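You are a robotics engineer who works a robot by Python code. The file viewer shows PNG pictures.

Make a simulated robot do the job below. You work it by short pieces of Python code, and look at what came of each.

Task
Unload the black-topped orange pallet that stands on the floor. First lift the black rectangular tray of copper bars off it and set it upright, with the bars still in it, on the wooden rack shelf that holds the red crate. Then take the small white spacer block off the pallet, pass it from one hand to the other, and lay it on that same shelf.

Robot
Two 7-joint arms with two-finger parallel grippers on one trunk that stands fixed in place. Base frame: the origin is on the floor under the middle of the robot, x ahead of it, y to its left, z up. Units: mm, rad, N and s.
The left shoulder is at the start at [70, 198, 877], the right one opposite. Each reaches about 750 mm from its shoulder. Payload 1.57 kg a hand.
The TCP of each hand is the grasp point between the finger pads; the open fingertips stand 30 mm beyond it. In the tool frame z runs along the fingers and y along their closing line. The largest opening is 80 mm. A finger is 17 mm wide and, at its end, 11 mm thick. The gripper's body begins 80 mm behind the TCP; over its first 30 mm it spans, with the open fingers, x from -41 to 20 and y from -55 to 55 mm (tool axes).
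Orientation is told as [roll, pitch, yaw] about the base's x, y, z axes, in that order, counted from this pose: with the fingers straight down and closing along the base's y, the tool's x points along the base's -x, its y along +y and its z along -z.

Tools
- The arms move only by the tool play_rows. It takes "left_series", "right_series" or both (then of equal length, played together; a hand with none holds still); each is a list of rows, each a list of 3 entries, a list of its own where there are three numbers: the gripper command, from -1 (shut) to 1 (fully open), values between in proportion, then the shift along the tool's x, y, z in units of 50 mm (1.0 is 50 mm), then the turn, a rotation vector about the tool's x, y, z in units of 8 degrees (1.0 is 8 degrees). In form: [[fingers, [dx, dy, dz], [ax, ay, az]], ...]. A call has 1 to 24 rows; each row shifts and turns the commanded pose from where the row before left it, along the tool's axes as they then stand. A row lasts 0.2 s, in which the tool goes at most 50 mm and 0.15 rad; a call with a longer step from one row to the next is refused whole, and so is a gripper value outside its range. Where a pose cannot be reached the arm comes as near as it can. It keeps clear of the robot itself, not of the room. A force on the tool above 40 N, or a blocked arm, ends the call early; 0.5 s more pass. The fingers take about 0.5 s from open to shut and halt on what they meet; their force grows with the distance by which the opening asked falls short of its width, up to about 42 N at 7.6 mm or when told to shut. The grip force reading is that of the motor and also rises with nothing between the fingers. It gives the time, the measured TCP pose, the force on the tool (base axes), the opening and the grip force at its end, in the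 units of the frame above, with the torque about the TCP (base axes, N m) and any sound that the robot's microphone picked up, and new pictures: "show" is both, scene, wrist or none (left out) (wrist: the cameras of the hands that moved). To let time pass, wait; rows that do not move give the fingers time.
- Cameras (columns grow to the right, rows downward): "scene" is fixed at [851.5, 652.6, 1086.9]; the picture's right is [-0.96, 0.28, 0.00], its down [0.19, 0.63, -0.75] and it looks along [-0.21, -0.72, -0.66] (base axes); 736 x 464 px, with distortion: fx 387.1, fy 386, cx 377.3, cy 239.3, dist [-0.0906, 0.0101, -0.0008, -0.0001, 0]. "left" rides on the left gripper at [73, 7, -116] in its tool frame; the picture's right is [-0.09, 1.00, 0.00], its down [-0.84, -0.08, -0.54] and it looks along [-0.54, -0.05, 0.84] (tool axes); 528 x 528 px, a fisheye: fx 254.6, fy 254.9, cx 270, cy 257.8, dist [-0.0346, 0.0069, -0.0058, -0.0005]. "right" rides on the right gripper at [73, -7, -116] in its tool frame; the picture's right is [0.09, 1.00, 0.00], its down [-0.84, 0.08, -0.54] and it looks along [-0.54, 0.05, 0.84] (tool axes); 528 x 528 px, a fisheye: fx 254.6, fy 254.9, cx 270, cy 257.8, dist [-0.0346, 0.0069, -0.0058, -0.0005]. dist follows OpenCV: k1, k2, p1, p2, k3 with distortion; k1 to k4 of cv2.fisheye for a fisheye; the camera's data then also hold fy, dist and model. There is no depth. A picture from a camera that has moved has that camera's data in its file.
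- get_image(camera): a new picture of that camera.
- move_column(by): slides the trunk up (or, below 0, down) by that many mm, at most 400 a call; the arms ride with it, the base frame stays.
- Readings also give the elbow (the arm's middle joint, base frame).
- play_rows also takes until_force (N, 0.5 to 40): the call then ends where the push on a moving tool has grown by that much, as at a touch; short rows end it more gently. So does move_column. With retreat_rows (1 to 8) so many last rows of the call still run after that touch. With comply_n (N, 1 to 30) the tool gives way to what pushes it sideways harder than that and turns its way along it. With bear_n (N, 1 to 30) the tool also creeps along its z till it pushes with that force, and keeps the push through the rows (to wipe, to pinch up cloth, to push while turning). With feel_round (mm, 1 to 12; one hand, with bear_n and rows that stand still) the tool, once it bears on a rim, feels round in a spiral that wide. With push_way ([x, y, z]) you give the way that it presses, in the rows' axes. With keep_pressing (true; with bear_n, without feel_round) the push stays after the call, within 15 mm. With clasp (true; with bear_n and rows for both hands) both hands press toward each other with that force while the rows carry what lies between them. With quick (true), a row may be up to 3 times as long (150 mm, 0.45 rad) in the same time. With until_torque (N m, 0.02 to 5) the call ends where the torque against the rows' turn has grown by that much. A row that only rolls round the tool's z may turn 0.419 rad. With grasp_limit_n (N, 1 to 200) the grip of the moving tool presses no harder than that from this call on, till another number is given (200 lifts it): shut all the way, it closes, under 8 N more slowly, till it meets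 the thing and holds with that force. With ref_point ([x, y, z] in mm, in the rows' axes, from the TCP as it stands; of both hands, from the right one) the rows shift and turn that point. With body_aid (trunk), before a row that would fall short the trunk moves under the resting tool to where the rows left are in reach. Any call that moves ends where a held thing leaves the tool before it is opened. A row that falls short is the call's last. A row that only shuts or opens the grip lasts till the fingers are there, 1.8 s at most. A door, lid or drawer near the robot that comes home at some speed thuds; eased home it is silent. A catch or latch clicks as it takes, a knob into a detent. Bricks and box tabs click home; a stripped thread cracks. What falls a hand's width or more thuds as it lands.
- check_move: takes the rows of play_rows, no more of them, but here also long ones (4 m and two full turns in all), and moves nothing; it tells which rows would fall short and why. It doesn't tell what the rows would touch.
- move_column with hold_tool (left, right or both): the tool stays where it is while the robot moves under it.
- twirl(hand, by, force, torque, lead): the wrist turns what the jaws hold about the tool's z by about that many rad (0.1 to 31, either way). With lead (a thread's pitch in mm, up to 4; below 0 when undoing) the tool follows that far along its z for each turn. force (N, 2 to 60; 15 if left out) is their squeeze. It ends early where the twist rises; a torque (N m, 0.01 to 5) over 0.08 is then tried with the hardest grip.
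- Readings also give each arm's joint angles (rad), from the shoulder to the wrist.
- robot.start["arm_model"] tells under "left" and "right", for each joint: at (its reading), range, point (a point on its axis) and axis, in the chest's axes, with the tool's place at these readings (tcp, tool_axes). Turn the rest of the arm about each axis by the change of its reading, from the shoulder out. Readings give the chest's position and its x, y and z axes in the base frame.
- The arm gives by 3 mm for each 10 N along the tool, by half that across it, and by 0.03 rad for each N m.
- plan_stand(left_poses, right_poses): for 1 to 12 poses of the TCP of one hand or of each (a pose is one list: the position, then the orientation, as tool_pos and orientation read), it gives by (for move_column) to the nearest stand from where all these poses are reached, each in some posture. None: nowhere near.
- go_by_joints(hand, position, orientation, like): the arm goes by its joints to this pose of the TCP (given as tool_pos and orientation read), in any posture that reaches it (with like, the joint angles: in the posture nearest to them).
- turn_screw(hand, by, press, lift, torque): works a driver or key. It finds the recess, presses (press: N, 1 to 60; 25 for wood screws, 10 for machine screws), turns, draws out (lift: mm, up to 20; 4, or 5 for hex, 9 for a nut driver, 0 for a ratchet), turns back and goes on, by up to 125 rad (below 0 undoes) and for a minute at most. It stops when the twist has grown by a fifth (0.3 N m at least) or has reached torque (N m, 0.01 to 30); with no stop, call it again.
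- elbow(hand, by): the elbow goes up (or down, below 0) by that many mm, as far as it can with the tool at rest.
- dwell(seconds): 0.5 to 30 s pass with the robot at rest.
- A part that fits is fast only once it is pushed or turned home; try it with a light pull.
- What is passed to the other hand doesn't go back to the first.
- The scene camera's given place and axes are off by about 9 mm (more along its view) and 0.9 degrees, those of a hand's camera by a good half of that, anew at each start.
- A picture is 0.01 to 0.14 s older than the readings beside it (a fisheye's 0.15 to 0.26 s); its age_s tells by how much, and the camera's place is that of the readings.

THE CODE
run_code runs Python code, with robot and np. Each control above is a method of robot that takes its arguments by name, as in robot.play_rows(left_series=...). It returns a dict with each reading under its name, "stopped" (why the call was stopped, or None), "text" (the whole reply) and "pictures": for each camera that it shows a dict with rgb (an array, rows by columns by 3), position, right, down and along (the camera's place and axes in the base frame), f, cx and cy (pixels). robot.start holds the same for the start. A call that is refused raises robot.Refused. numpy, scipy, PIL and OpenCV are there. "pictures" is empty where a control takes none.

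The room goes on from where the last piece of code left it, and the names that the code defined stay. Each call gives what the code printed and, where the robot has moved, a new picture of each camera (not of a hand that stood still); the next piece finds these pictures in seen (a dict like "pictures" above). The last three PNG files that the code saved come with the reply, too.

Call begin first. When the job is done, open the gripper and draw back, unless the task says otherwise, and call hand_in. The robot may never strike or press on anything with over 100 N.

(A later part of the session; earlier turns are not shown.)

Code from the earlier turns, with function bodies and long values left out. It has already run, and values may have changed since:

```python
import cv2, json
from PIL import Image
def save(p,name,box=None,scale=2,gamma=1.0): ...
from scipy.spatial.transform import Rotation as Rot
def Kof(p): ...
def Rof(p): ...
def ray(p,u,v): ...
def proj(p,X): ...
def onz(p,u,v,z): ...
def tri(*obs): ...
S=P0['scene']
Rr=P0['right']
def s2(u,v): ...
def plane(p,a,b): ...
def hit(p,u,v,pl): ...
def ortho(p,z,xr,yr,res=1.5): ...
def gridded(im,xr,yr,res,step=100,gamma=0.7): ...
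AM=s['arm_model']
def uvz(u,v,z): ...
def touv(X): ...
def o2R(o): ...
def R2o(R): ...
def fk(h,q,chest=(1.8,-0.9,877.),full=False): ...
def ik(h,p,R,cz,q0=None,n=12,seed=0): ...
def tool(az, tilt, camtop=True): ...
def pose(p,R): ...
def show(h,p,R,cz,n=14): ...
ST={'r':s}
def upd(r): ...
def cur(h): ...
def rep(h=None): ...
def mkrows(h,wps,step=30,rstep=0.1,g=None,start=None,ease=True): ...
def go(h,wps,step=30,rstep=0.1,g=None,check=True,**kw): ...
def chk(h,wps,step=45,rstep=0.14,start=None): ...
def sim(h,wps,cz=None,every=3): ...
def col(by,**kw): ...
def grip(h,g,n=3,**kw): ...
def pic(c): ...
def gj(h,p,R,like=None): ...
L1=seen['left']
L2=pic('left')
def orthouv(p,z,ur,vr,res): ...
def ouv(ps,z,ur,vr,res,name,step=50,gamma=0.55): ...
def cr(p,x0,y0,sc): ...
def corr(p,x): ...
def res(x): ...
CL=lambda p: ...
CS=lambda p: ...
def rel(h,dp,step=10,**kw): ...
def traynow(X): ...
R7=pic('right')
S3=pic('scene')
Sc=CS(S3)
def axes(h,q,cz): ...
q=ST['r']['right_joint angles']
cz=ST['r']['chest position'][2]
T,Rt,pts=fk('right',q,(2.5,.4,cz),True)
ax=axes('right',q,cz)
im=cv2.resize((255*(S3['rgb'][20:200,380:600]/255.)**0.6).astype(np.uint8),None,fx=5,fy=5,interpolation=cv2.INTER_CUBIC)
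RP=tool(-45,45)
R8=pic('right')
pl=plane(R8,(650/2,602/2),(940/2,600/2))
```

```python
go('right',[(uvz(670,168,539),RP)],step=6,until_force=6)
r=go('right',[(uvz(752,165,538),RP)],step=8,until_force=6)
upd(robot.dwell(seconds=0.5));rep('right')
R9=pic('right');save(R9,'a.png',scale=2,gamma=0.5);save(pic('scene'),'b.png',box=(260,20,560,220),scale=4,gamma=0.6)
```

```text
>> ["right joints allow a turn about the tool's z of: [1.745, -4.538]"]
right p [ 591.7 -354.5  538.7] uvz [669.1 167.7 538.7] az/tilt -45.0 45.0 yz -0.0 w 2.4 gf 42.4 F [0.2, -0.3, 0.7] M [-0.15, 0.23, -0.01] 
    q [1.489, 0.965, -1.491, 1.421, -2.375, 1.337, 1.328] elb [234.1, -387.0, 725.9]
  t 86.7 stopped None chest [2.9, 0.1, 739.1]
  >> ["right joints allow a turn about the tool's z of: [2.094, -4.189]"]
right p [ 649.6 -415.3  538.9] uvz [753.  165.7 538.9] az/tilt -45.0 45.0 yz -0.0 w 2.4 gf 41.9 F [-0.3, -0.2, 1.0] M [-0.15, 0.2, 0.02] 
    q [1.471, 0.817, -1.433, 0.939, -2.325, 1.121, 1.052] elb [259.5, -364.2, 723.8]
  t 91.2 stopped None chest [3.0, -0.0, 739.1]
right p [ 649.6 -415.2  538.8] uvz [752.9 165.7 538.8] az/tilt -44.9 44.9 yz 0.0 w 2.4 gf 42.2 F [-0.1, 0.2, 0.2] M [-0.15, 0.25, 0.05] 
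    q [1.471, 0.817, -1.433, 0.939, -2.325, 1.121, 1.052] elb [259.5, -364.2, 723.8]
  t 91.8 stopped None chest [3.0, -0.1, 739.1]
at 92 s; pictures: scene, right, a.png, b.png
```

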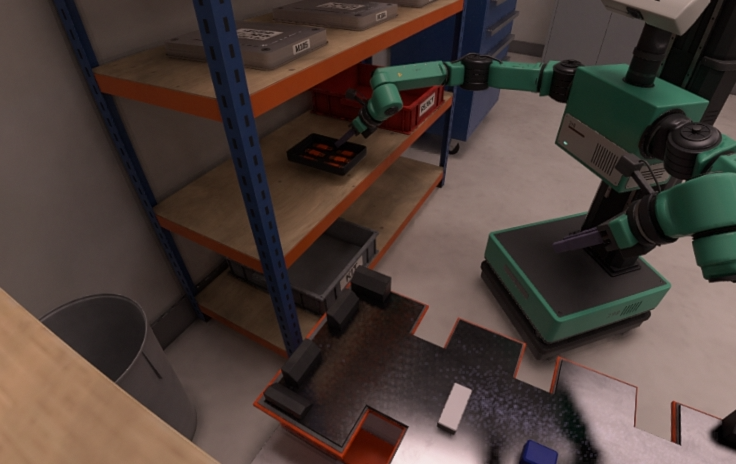

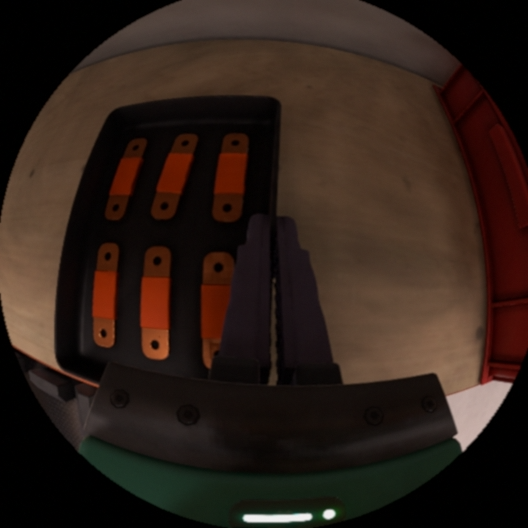

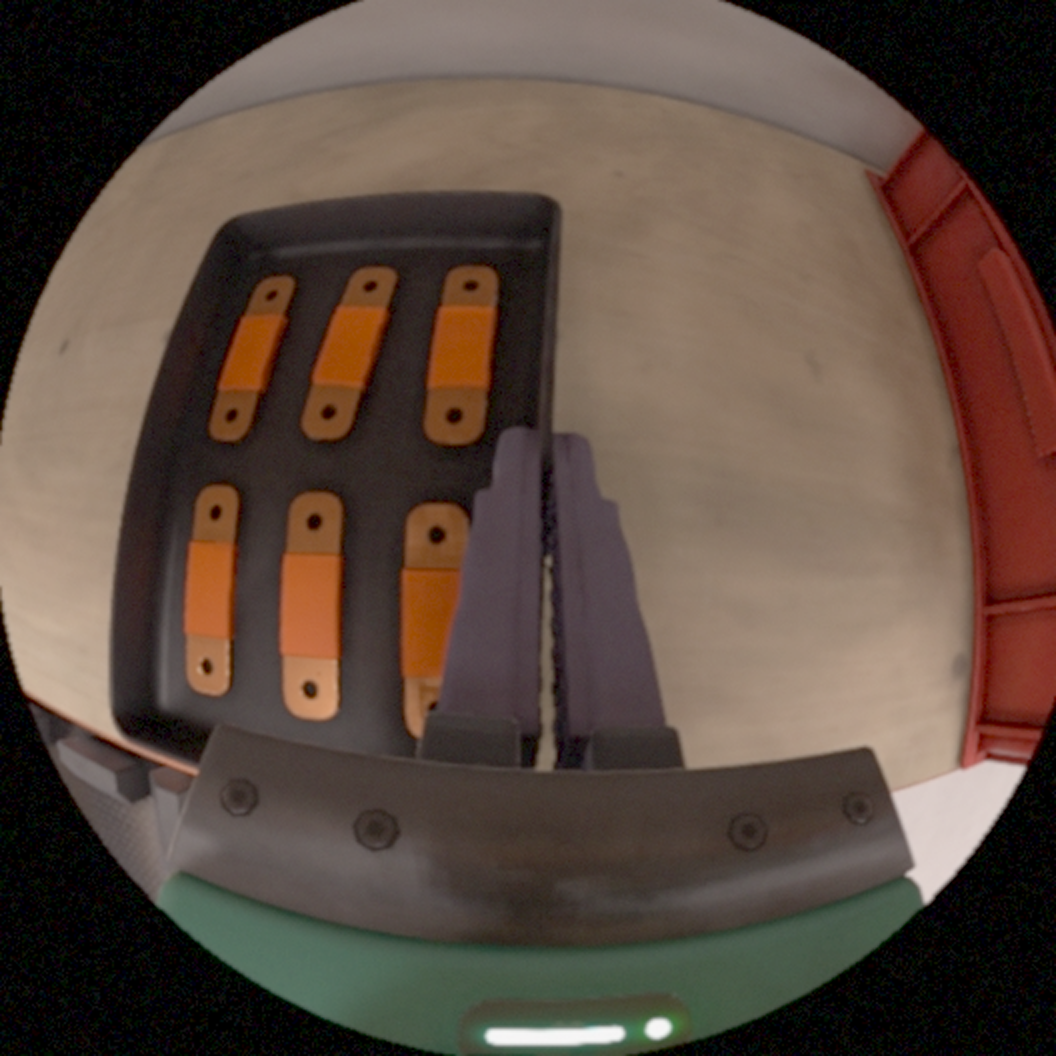

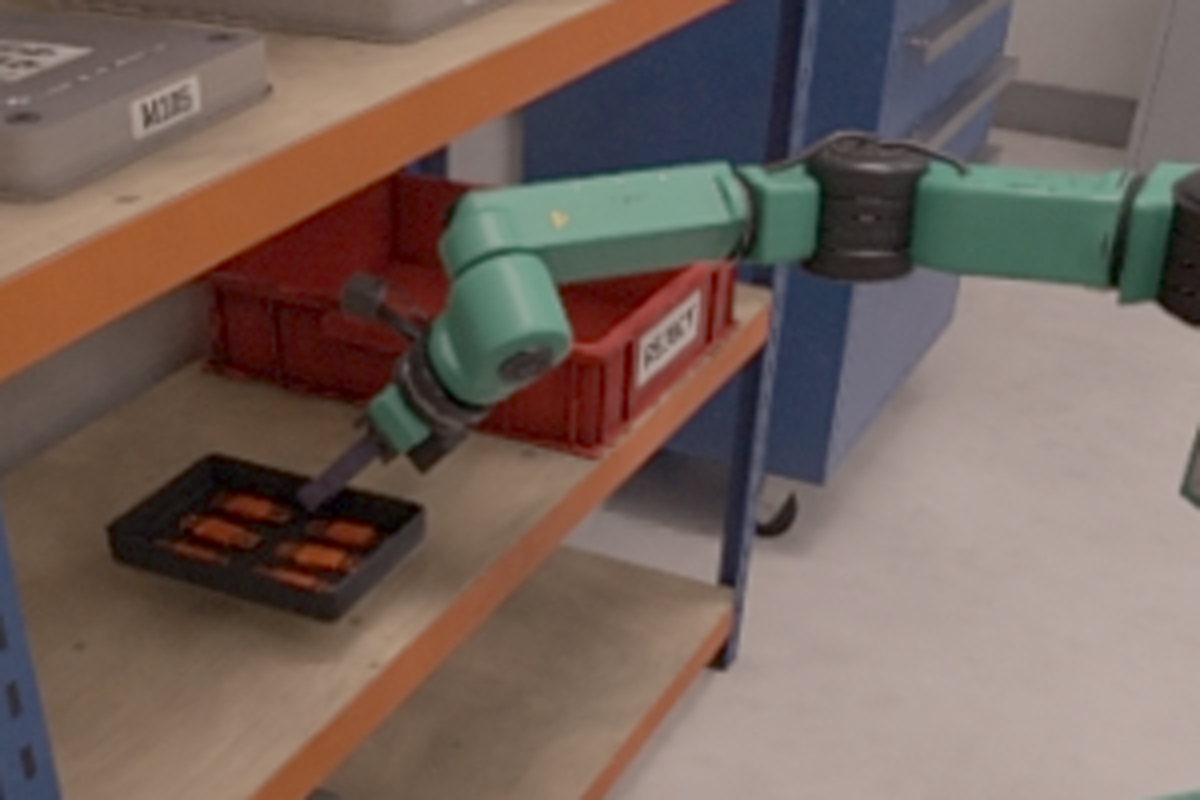

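```python
go('right',[(uvz(760,165,535),RP)],step=4,until_force=6)
r=go('right',[(uvz(760,165,505),RP)],step=1.5,until_force=5)
upd(robot.dwell(seconds=0.6));rep('right')
R10=pic('right');save(R10,'a.png',scale=2,gamma=0.5);save(pic('scene'),'b.png',box=(260,100,420,220),scale=7,gamma=0.6)
```

```text
>> ["right joints allow a turn about the tool's z of: [2.094, -4.014]"]
right p [ 654.4 -420.8  535.5] uvz [760.3 165.2 535.5] az/tilt -44.7 44.9 yz -0.001 w 2.4 gf 41.7 F [-0.2, 0.7, 1.2] M [-0.18, 0.24, 0.0] 
    q [1.463, 0.796, -1.426, 0.88, -2.32, 1.091, 1.026] elb [263.6, -358.8, 723.6]
  t 92.8 stopped None chest [3.0, -0.1, 739.1]
  >> ["right joints allow a turn about the tool's z of: [1.92, -4.189]"]
right p [ 655.3 -420.1  507.8] uvz [760.4 166.3 507.8] az/tilt -44.7 45.0 yz -0.005 w 2.4 gf 41.9 F [1.4, -0.1, 0.9] M [0.28, 0.41, -0.05] 
    q [1.41, 0.768, -1.433, 0.84, -2.337, 1.037, 1.063] elb [266.2, -353.4, 710.9]
  t 97.8 stopped None chest [2.5, 0.3, 739.2]
right p [ 654.9 -420.3  507.8] uvz [760.3 165.9 507.8] az/tilt -45.0 45.0 yz -0.004 w 2.4 gf 41.6 F [-0.7, 0.7, 2.2] M [0.23, 0.32, 0.09] 
    q [1.41, 0.77, -1.435, 0.841, -2.337, 1.037, 1.063] elb [266.2, -353.4, 710.9]
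  t 98.3 stopped None chest [2.3, 0.4, 739.1]
at 98 s; pictures: scene, right, a.png, b.png
```

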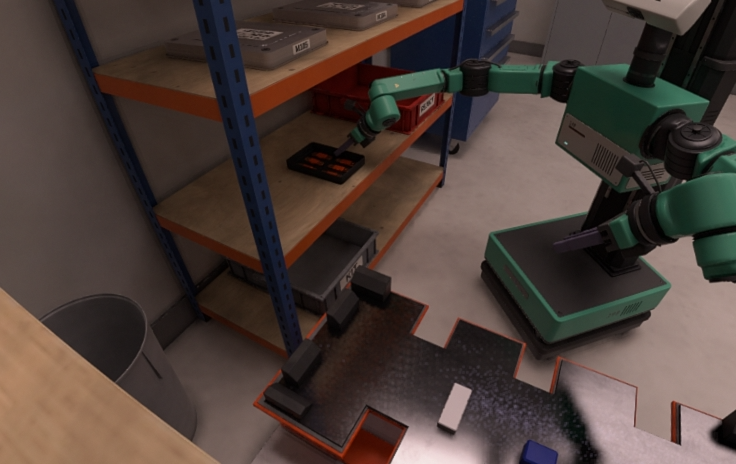

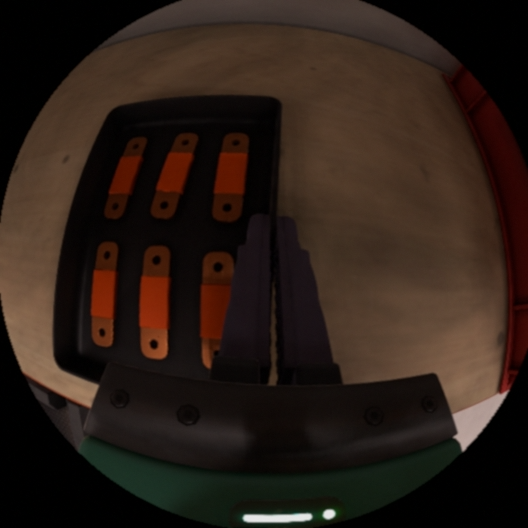

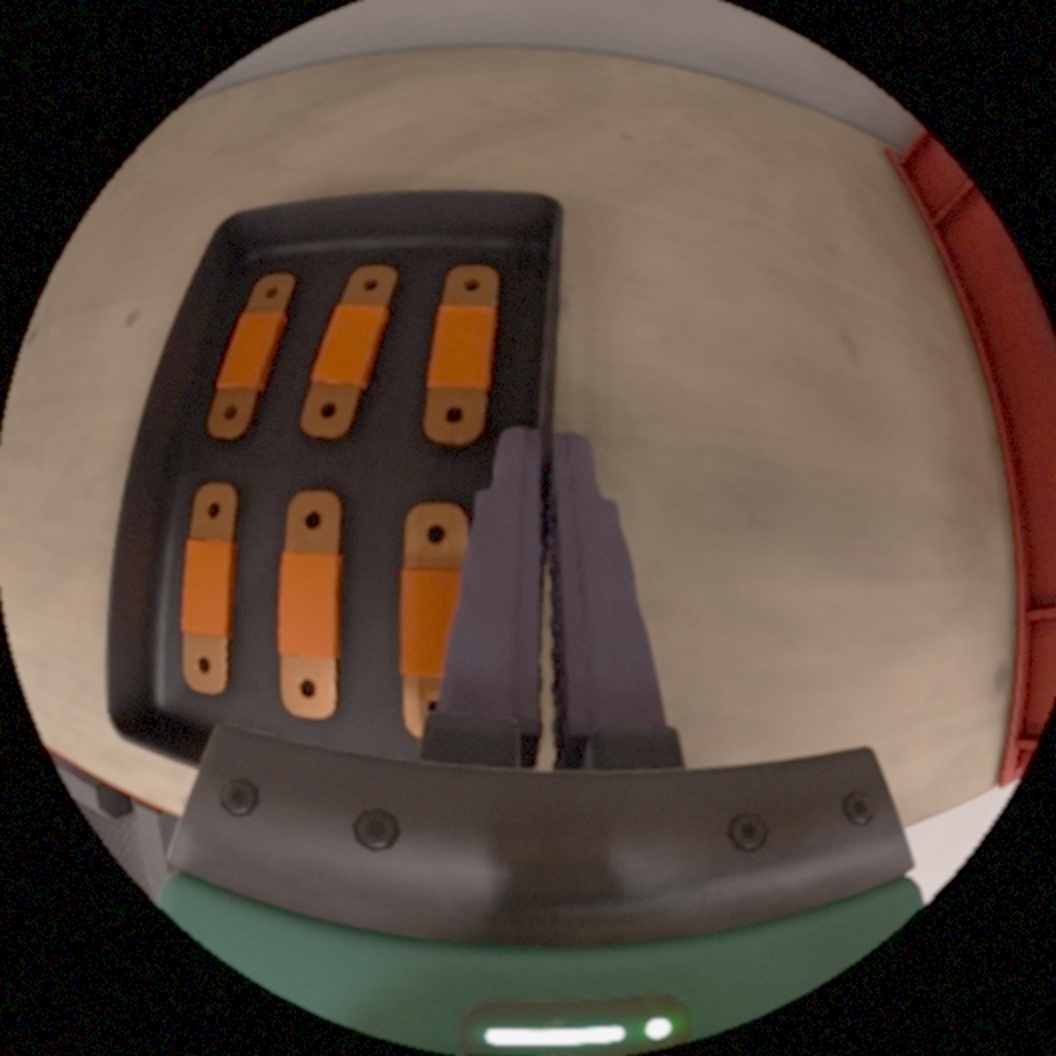

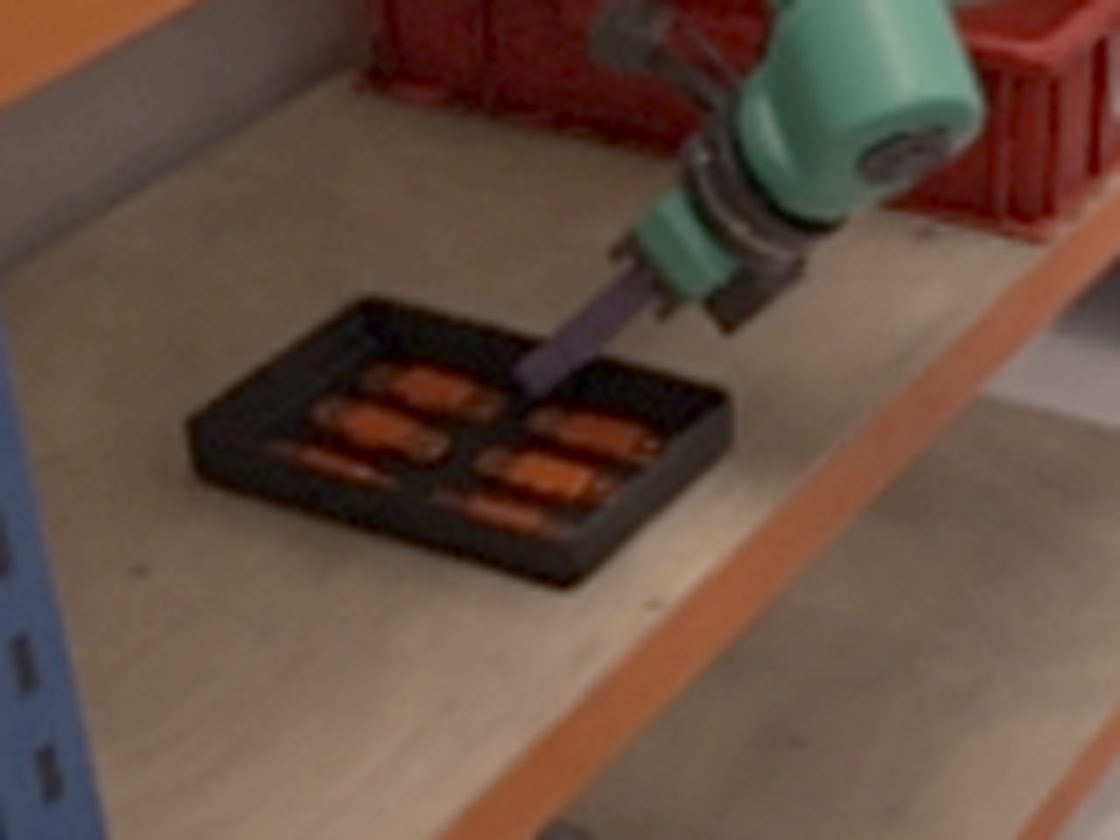

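```python
r=rel('right',[0,0,-2],step=0.7,until_force=3)
grip('right',-0.6,4)
upd(robot.dwell(seconds=0.6));rep('right')
R11=pic('right');save(R11,'a.png',scale=2,gamma=0.5)
```

```text
>> ["right joints allow a turn about the tool's z of: [2.094, -4.189]", "stopped in row 3 (right hand): the force on the tool changed by as much as was asked; the commanded pose now lies on the row's line, as far along as the tool got"]
right p [ 655.2 -420.4  507.8] uvz [760.6 166.  507.8] az/tilt -44.7 44.9 yz -0.005 w 2.4 gf 42.1 F [-0.8, 0.1, 3.3] M [0.22, 0.25, -0.01] 
    q [1.408, 0.768, -1.433, 0.838, -2.337, 1.035, 1.059] elb [266.2, -350.1, 708.0]
  t 99.6 stopped stopped in row 3 (right hand): the force on the tool changed by as much as was asked; the commanded pose now lies on the row's line, as far along as the tool got chest [2.2, 0.5, 739.1]
right p [ 655.7 -420.6  507.3] uvz [761.1 166.2 507.3] az/tilt -44.5 45.5 yz -0.008 w 16.5 gf 0.1 F [-0.3, 0.6, 0.5] M [0.01, 0.01, 0.01] 
    q [1.408, 0.771, -1.436, 0.846, -2.346, 1.03, 1.072] elb [266.2, -352.9, 710.7]
  t 100.8 stopped None chest [2.5, 0.2, 739.1]
right p [ 655.7 -420.6  507.3] uvz [761.1 166.2 507.3] az/tilt -44.5 45.5 yz -0.008 w 16.5 gf 0.0 F [-0.1, -0.2, 0.1] M [-0.01, 0.01, 0.0] 
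    q [1.408, 0.771, -1.436, 0.845, -2.344, 1.03, 1.072] elb [266.2, -352.9, 710.7]
  t 101.4 stopped None chest [2.5, 0.2, 739.1]
at 101 s; pictures: scene, right, a.png
```

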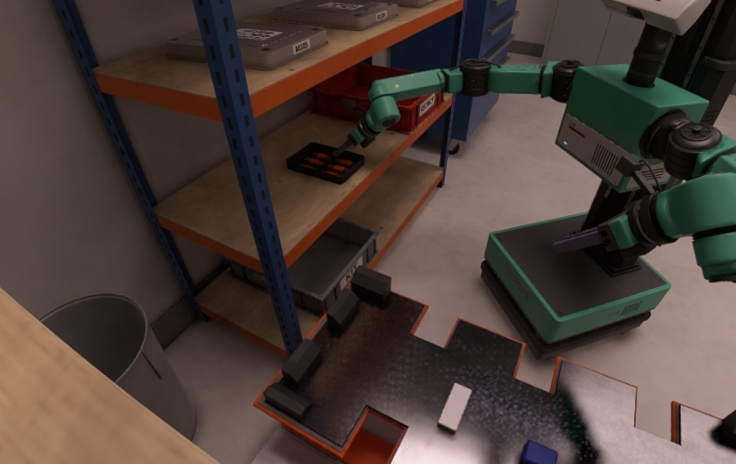

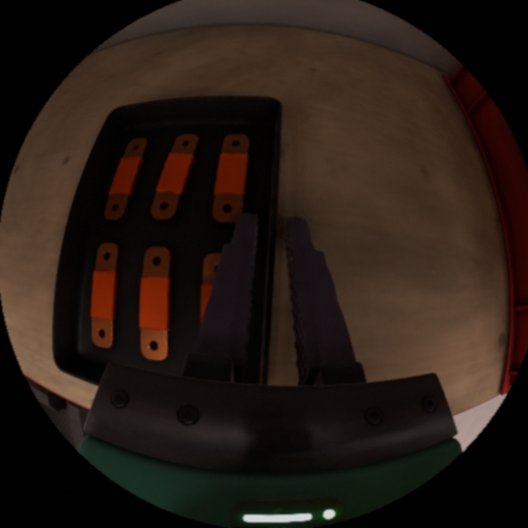

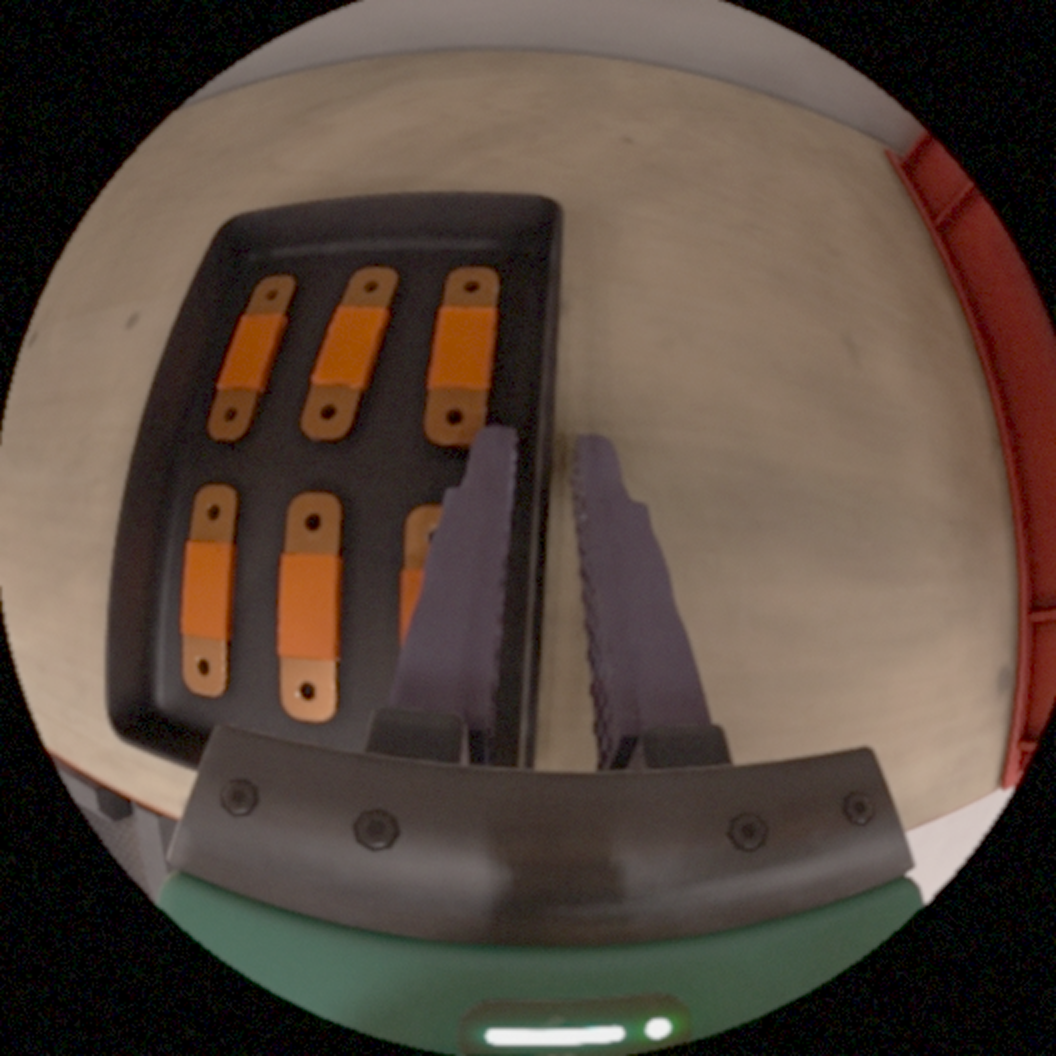

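```python
go('right',[(uvz(728,166,541),RP)],step=6)
go('right',[(uvz(690,160,545),RP),(uvz(620,150,555),RP),(uvz(520,150,600),RP)],step=15)
R12=pic('right');save(R12,'a.png',scale=2,gamma=0.6)
S4=pic('scene')
ouv([CL(L1),CL(L2),CS(S4)],297,(110,240),(580,760),0.3,'b.png',step=20,gamma=0.7)
```

```text
>> ["right joints allow a turn about the tool's z of: [1.92, -4.189]"]
right p [ 633.5 -396.5  539.6] uvz [728.3 167.6 539.6] az/tilt -44.9 44.9 yz -0.003 w 16.5 gf 0.1 F [1.1, 0.2, -0.6] M [-0.03, 0.0, 0.01] 
    q [1.468, 0.876, -1.443, 1.105, -2.351, 1.192, 1.148] elb [252.0, -373.9, 726.5]
  t 103.9 stopped None chest [2.5, 0.3, 739.1]
  >> ["right joints allow a turn about the tool's z of: [1.571, -4.712]"]
right p [ 472.9 -260.9  598.5] uvz [518.9 149.9 598.5] az/tilt -45.1 45.2 yz 0.005 w 16.5 gf 0.0 F [0.0, -0.8, 0.0] M [-0.02, -0.02, -0.01] 
    q [1.58, 1.054, -1.424, 2.033, -2.297, 1.81, 1.611] elb [215.9, -402.6, 744.9]
  t 107.7 stopped None chest [1.8, 0.2, 740.9]
at 108 s; pictures: scene, right, a.png, b.png
```

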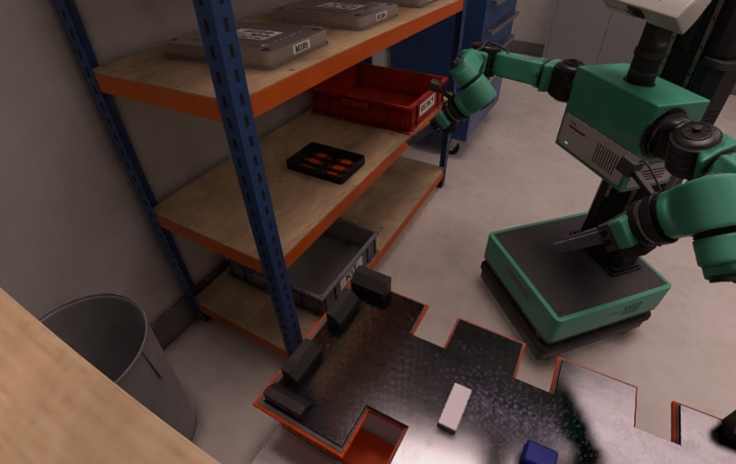

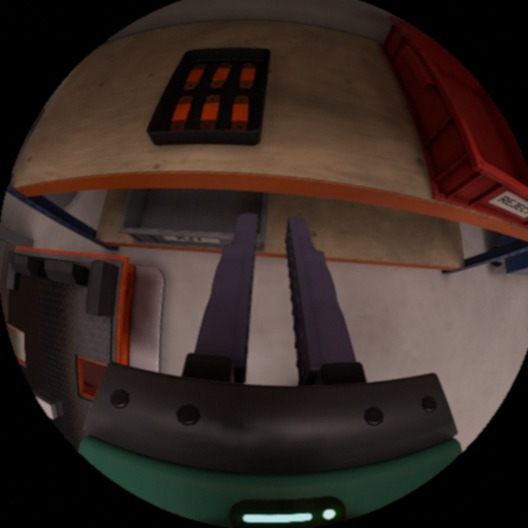

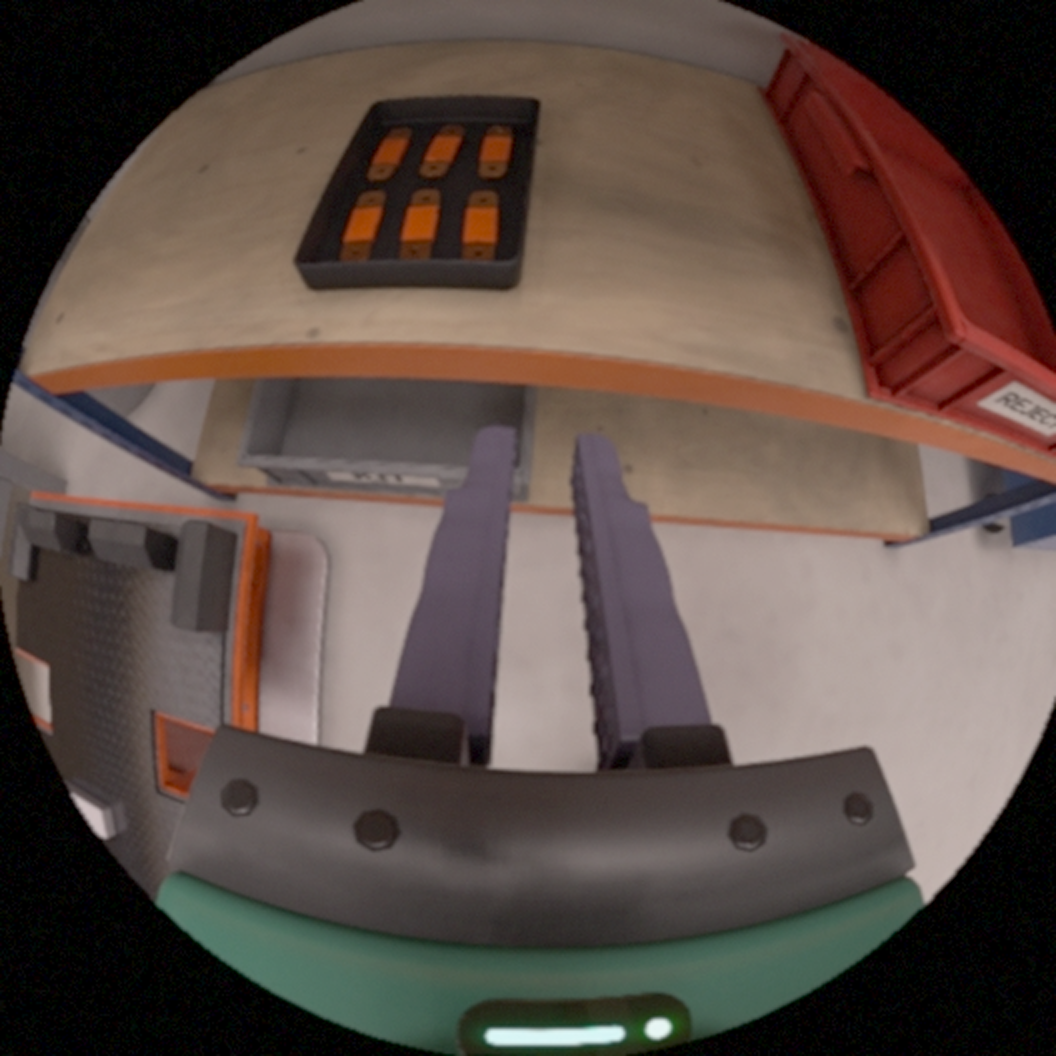

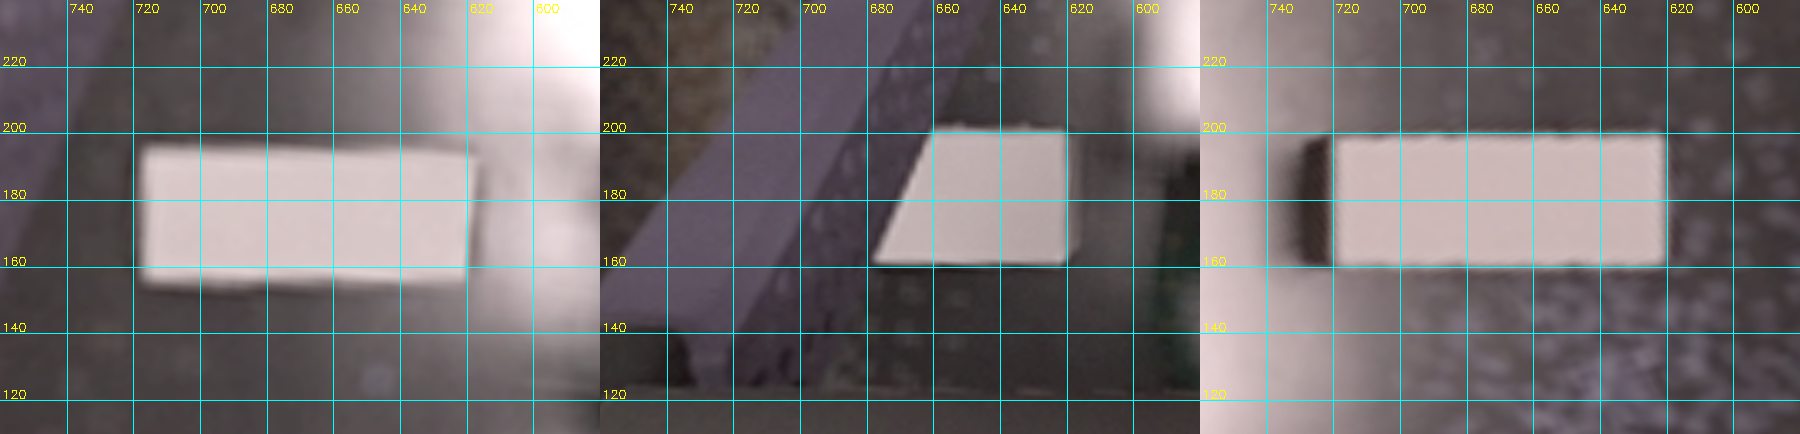

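```python
wr=[(np.array([470,-170,630.]),tool(-10,45)),(np.array([460,-120,640.]),tool(40,45)),(np.array([430,-110,650.]),tool(90,45))]
chk('right',wr);go('right',wr,step=25,rstep=0.11,g=0.55)
RB=tool(45,40)
wl=[(uvz(130,560,660),tool(-30,40)),(uvz(165,600,650),tool(10,40)),(uvz(180,625,640),RB)]
sim('left',wl);chk('left',wl)
```

```text
every row is in reach
  >> ["right joints allow a turn about the tool's z of: [4.189, -1.92]"]
right p [ 430.5 -109.8  649.8] uvz [382.  226.8 649.8] az/tilt 90.1 45.2 yz -0.001 w 62.2 gf 0.2 F [0.5, -0.1, 0.0] M [-0.02, -0.02, 0.0] 
    q [1.384, 1.143, -1.279, 1.691, -0.946, 1.3, -1.091] elb [195.1, -414.5, 726.7]
  t 112.6 stopped None chest [2.6, 0.1, 742.7]
0 0.0 [1.15, 1.52, -0.95, 1.53, -0.96, 1.49, -1.15]
3 0.0 [1.14, 1.56, -0.96, 1.64, -1.06, 1.26, -0.82]
6 0.0 [1.16, 1.54, -0.95, 1.71, -1.31, 1.13, -0.38]
9 0.0 [1.22, 1.43, -0.94, 1.76, -1.66, 1.17, 0.14]
12 0.0 [1.3, 1.24, -0.96, 1.73, -2.0, 1.35, 0.6]
15 0.0 [1.36, 1.08, -1.01, 1.66, -2.22, 1.54, 0.91]
18 0.0 [1.42, 0.9, -1.05, 1.5, -2.39, 1.72, 1.14]
every row is in reach
at 113 s; pictures: scene, right
```

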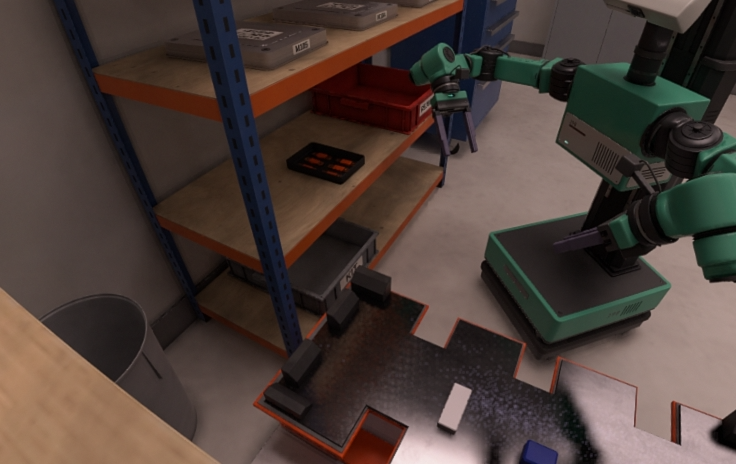

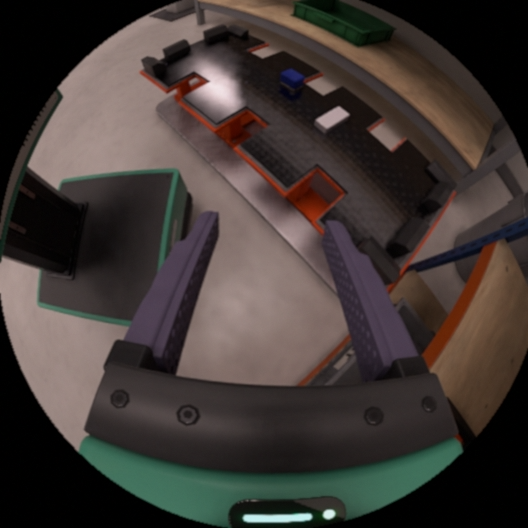

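```python
go('right',(np.array([385,-80,670.]),tool(90,45)),step=25)
q=ST['r']['right_joint angles'];cz=ST['r']['chest position'][2]
pts=fk('right',q,(2.5,.4,cz),True)[2];ax=axes('right',q,cz)
print('housing',touv(pts[5]-85*ax[5]),touv(pts[5]),touv(pts[3]))
go('left',wl,step=25,rstep=0.11,g=0.6)
col(-220)
upd(robot.dwell(seconds=0.5))
L16=pic('left')
go('left',(uvz(180,628,365),RB),step=12)
upd(robot.dwell(seconds=0.5))
L17=pic('left');save(L17,'a.png',box=(130,60,430,360),scale=3.5,gamma=0.7)
ouv([CL(L16),CL(L17)],297,(110,240),(580,760),0.3,'b.png',step=20,gamma=0.7)
```

```text
>> ["right joints allow a turn about the tool's z of: [4.014, -2.094]"]
right p [383.7 -80.5 669.7] uvz [328.2 214.4 669.7] az/tilt 89.7 44.8 yz 0.001 w 62.2 gf 0.1 F [-0.8, -0.5, 0.1] M [0.0, 0.0, -0.01] 
    q [1.414, 1.201, -1.241, 1.915, -0.967, 1.244, -0.902] elb [186.9, -422.5, 731.6]
  t 113.7 stopped None chest [2.7, 0.1, 742.6]
housing [501.6 110.7 774.5] [430.7 107.2 821.1] [ 428.7 -167.1  734.4]
  >> ["left joints allow a turn about the tool's z of: [4.189, -2.094]"]
left p [569.1 312.6 640.2] uvz [181.4 623.5 640.2] az/tilt 45.5 40.2 yz -0.005 w 64.5 gf 0.1 F [-0.5, -0.5, 0.0] M [0.01, -0.02, 0.03] 
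    q [1.379, 0.89, -0.993, 1.517, -2.421, 1.752, 1.133] elb [245.1, 378.4, 722.8]
  t 118.2 stopped None chest [3.1, -0.3, 742.6]
left p [568.2 312.1 419.7] uvz [181.1 622.5 419.7] az/tilt 45.4 40.2 yz -0.006 w 64.5 gf 0.0 F [-0.4, 0.1, 0.5] M [-0.01, -0.01, -0.01] 
    q [1.421, 0.899, -1.047, 1.511, -2.391, 1.737, 1.147] elb [243.4, 380.7, 511.0]
right p [382.5 -81.1 450.6] uvz [327.8 213.1 450.6] az/tilt 89.6 44.9 yz 0.002 w 62.2 gf 0.1 F [-0.2, 0.2, 0.4] M [-0.02, 0.02, 0.03] 
    q [1.454, 1.203, -1.285, 1.913, -0.953, 1.236, -0.909] elb [185.6, -422.0, 515.9]
  t 121.5 stopped None chest [1.6, -0.1, 521.1]
  >> ["left joints allow a turn about the tool's z of: [4.363, -2.094]"]
left p [570.3 318.5 365.4] uvz [178.  628.5 365.4] az/tilt 44.7 39.9 yz 0.005 w 64.5 gf 0.1 F [0.3, 0.0, -0.2] M [0.01, -0.02, -0.02] 
    q [1.309, 0.929, -1.077, 1.525, -2.417, 1.618, 1.211] elb [238.2, 382.4, 490.5]
  t 123.3 stopped None chest [1.6, -0.1, 521.1]
at 124 s; pictures: scene, right, left, a.png, b.png
```

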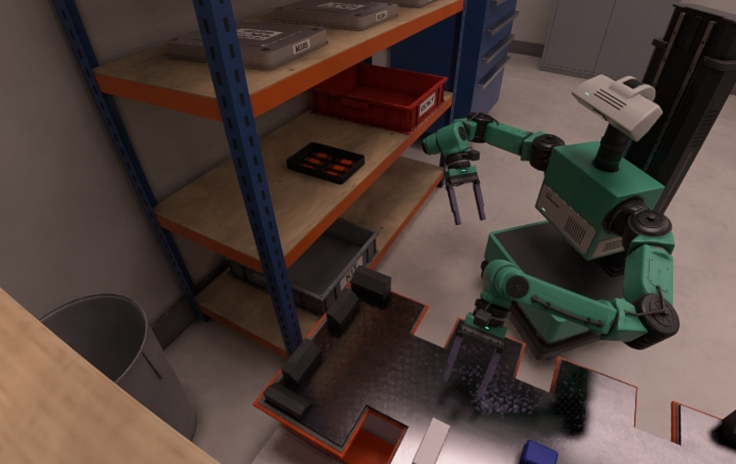

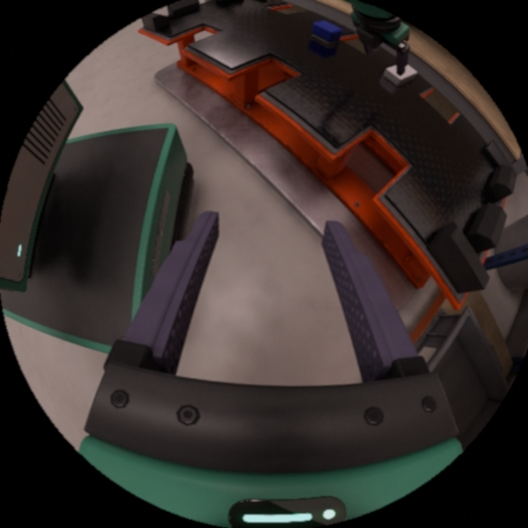

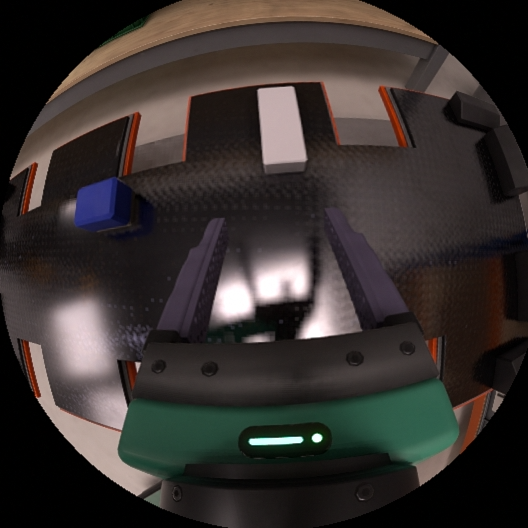

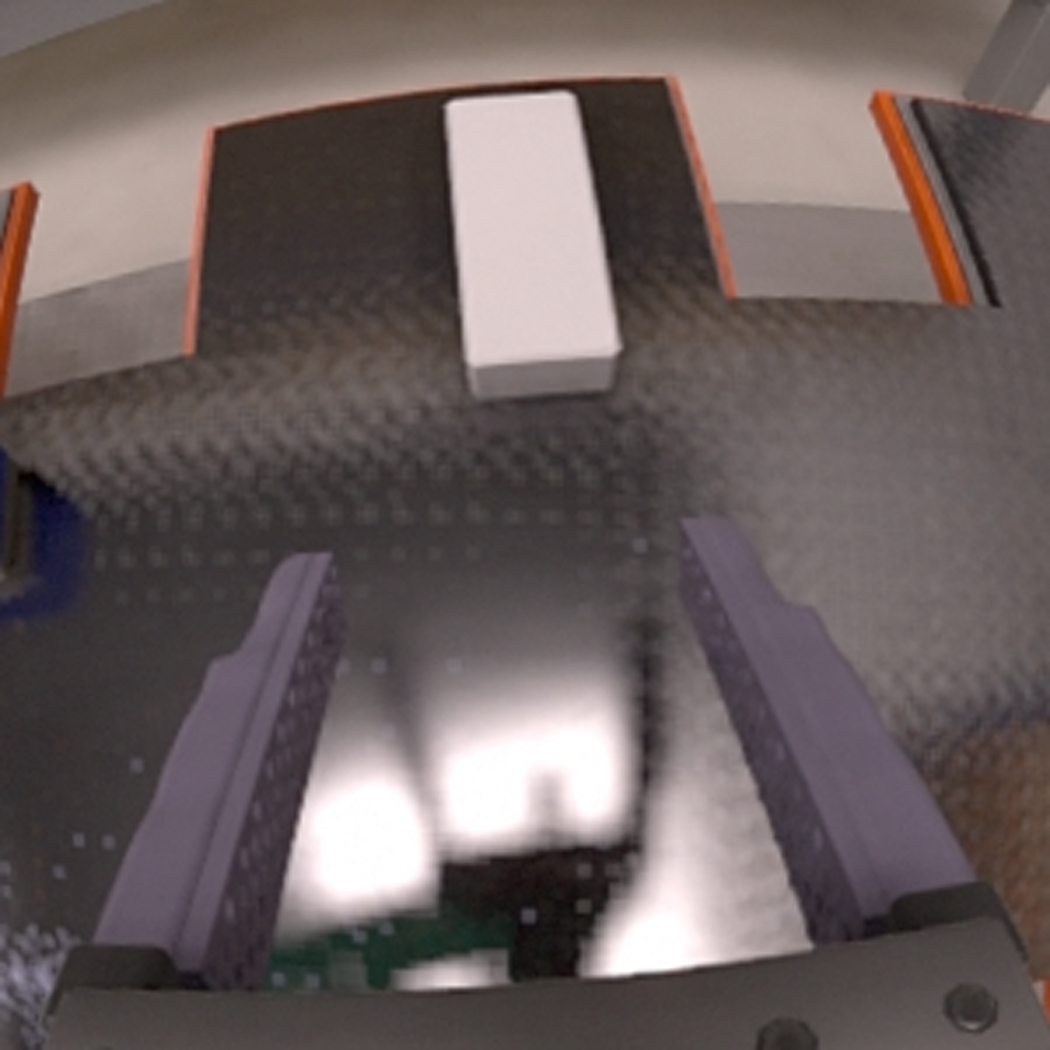

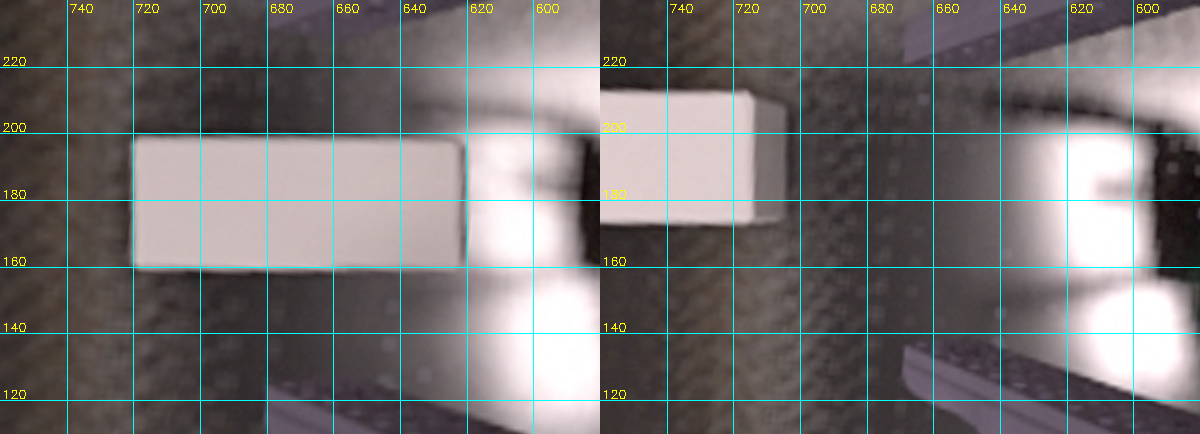

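```python
r=upd(robot.dwell(seconds=2.0));print([l for l in r['text'].split('\n') if not l.startswith(('left_','right_'))])
L18=pic('left');S5=pic('scene')
ouv([CL(L17),CL(L18),CS(S5)],297,(110,280),(660,880),0.4,'a.png',step=20,gamma=0.7)
for nm,(v_,tl) in dict(a=(722,40),b=(722,45),c=(722,50)).items():
    print(nm,ik('left',uvz(193,v_,311),tool(45,tl),521,ST['r']['left_joint angles'],n=1)[0][1].round(2).tolist())
```

```text
['t: 126.0', 'trunk travel left (down, up): [-93.0, 847.0]', 'chest position: [1.6, -0.1, 521.1]', 'chest axes: [[1.0, 0.0, -0.0026], [0.0, 1.0, 0.0], [0.0026, 0.0, 1.0]]']
a [1.29, 0.71, -1.07, 0.94, -2.5, 1.28, 0.98]
b [1.27, 0.75, -1.11, 1.03, -2.57, 1.26, 1.08]
c [1.25, 0.77, -1.14, 1.11, -2.65, 1.25, 1.17]
at 126 s; pictures: scene, a.png
```

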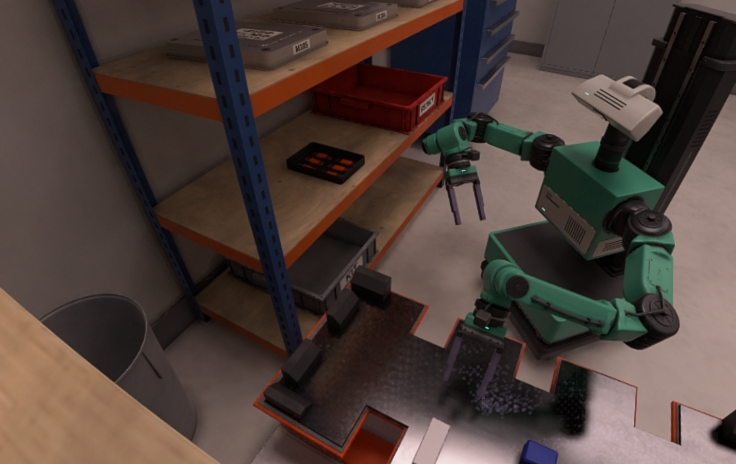

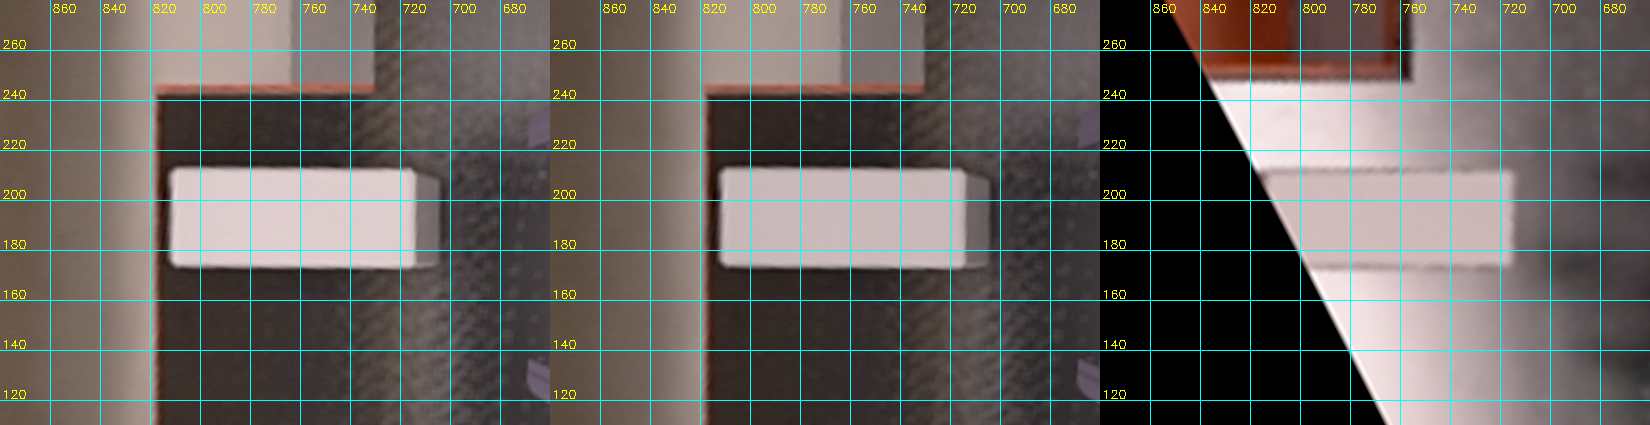

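```python
go('left',(uvz(193,723,352),RB),step=15)
upd(robot.dwell(seconds=0.5))
L19=pic('left');save(L19,'a.png',box=(130,60,430,360),scale=3.5,gamma=0.7)
ouv([CL(L18),CL(L19)],297,(110,280),(660,880),0.4,'b.png',step=20,gamma=0.7)
```

```text
>> ["left joints allow a turn about the tool's z of: [4.014, -2.094]"]
left p [648.4 373.3 350.5] uvz [194.5 722.5 350.5] az/tilt 45.2 40.0 yz -0.002 w 64.5 gf 0.1 F [0.0, 0.4, -0.4] M [-0.01, 0.0, 0.0] 
    q [1.363, 0.724, -1.056, 0.962, -2.484, 1.361, 0.948] elb [272.3, 344.9, 494.2]
  t 128.0 stopped None chest [1.7, -0.1, 521.1]
at 128 s; pictures: scene, left, a.png, b.png
```

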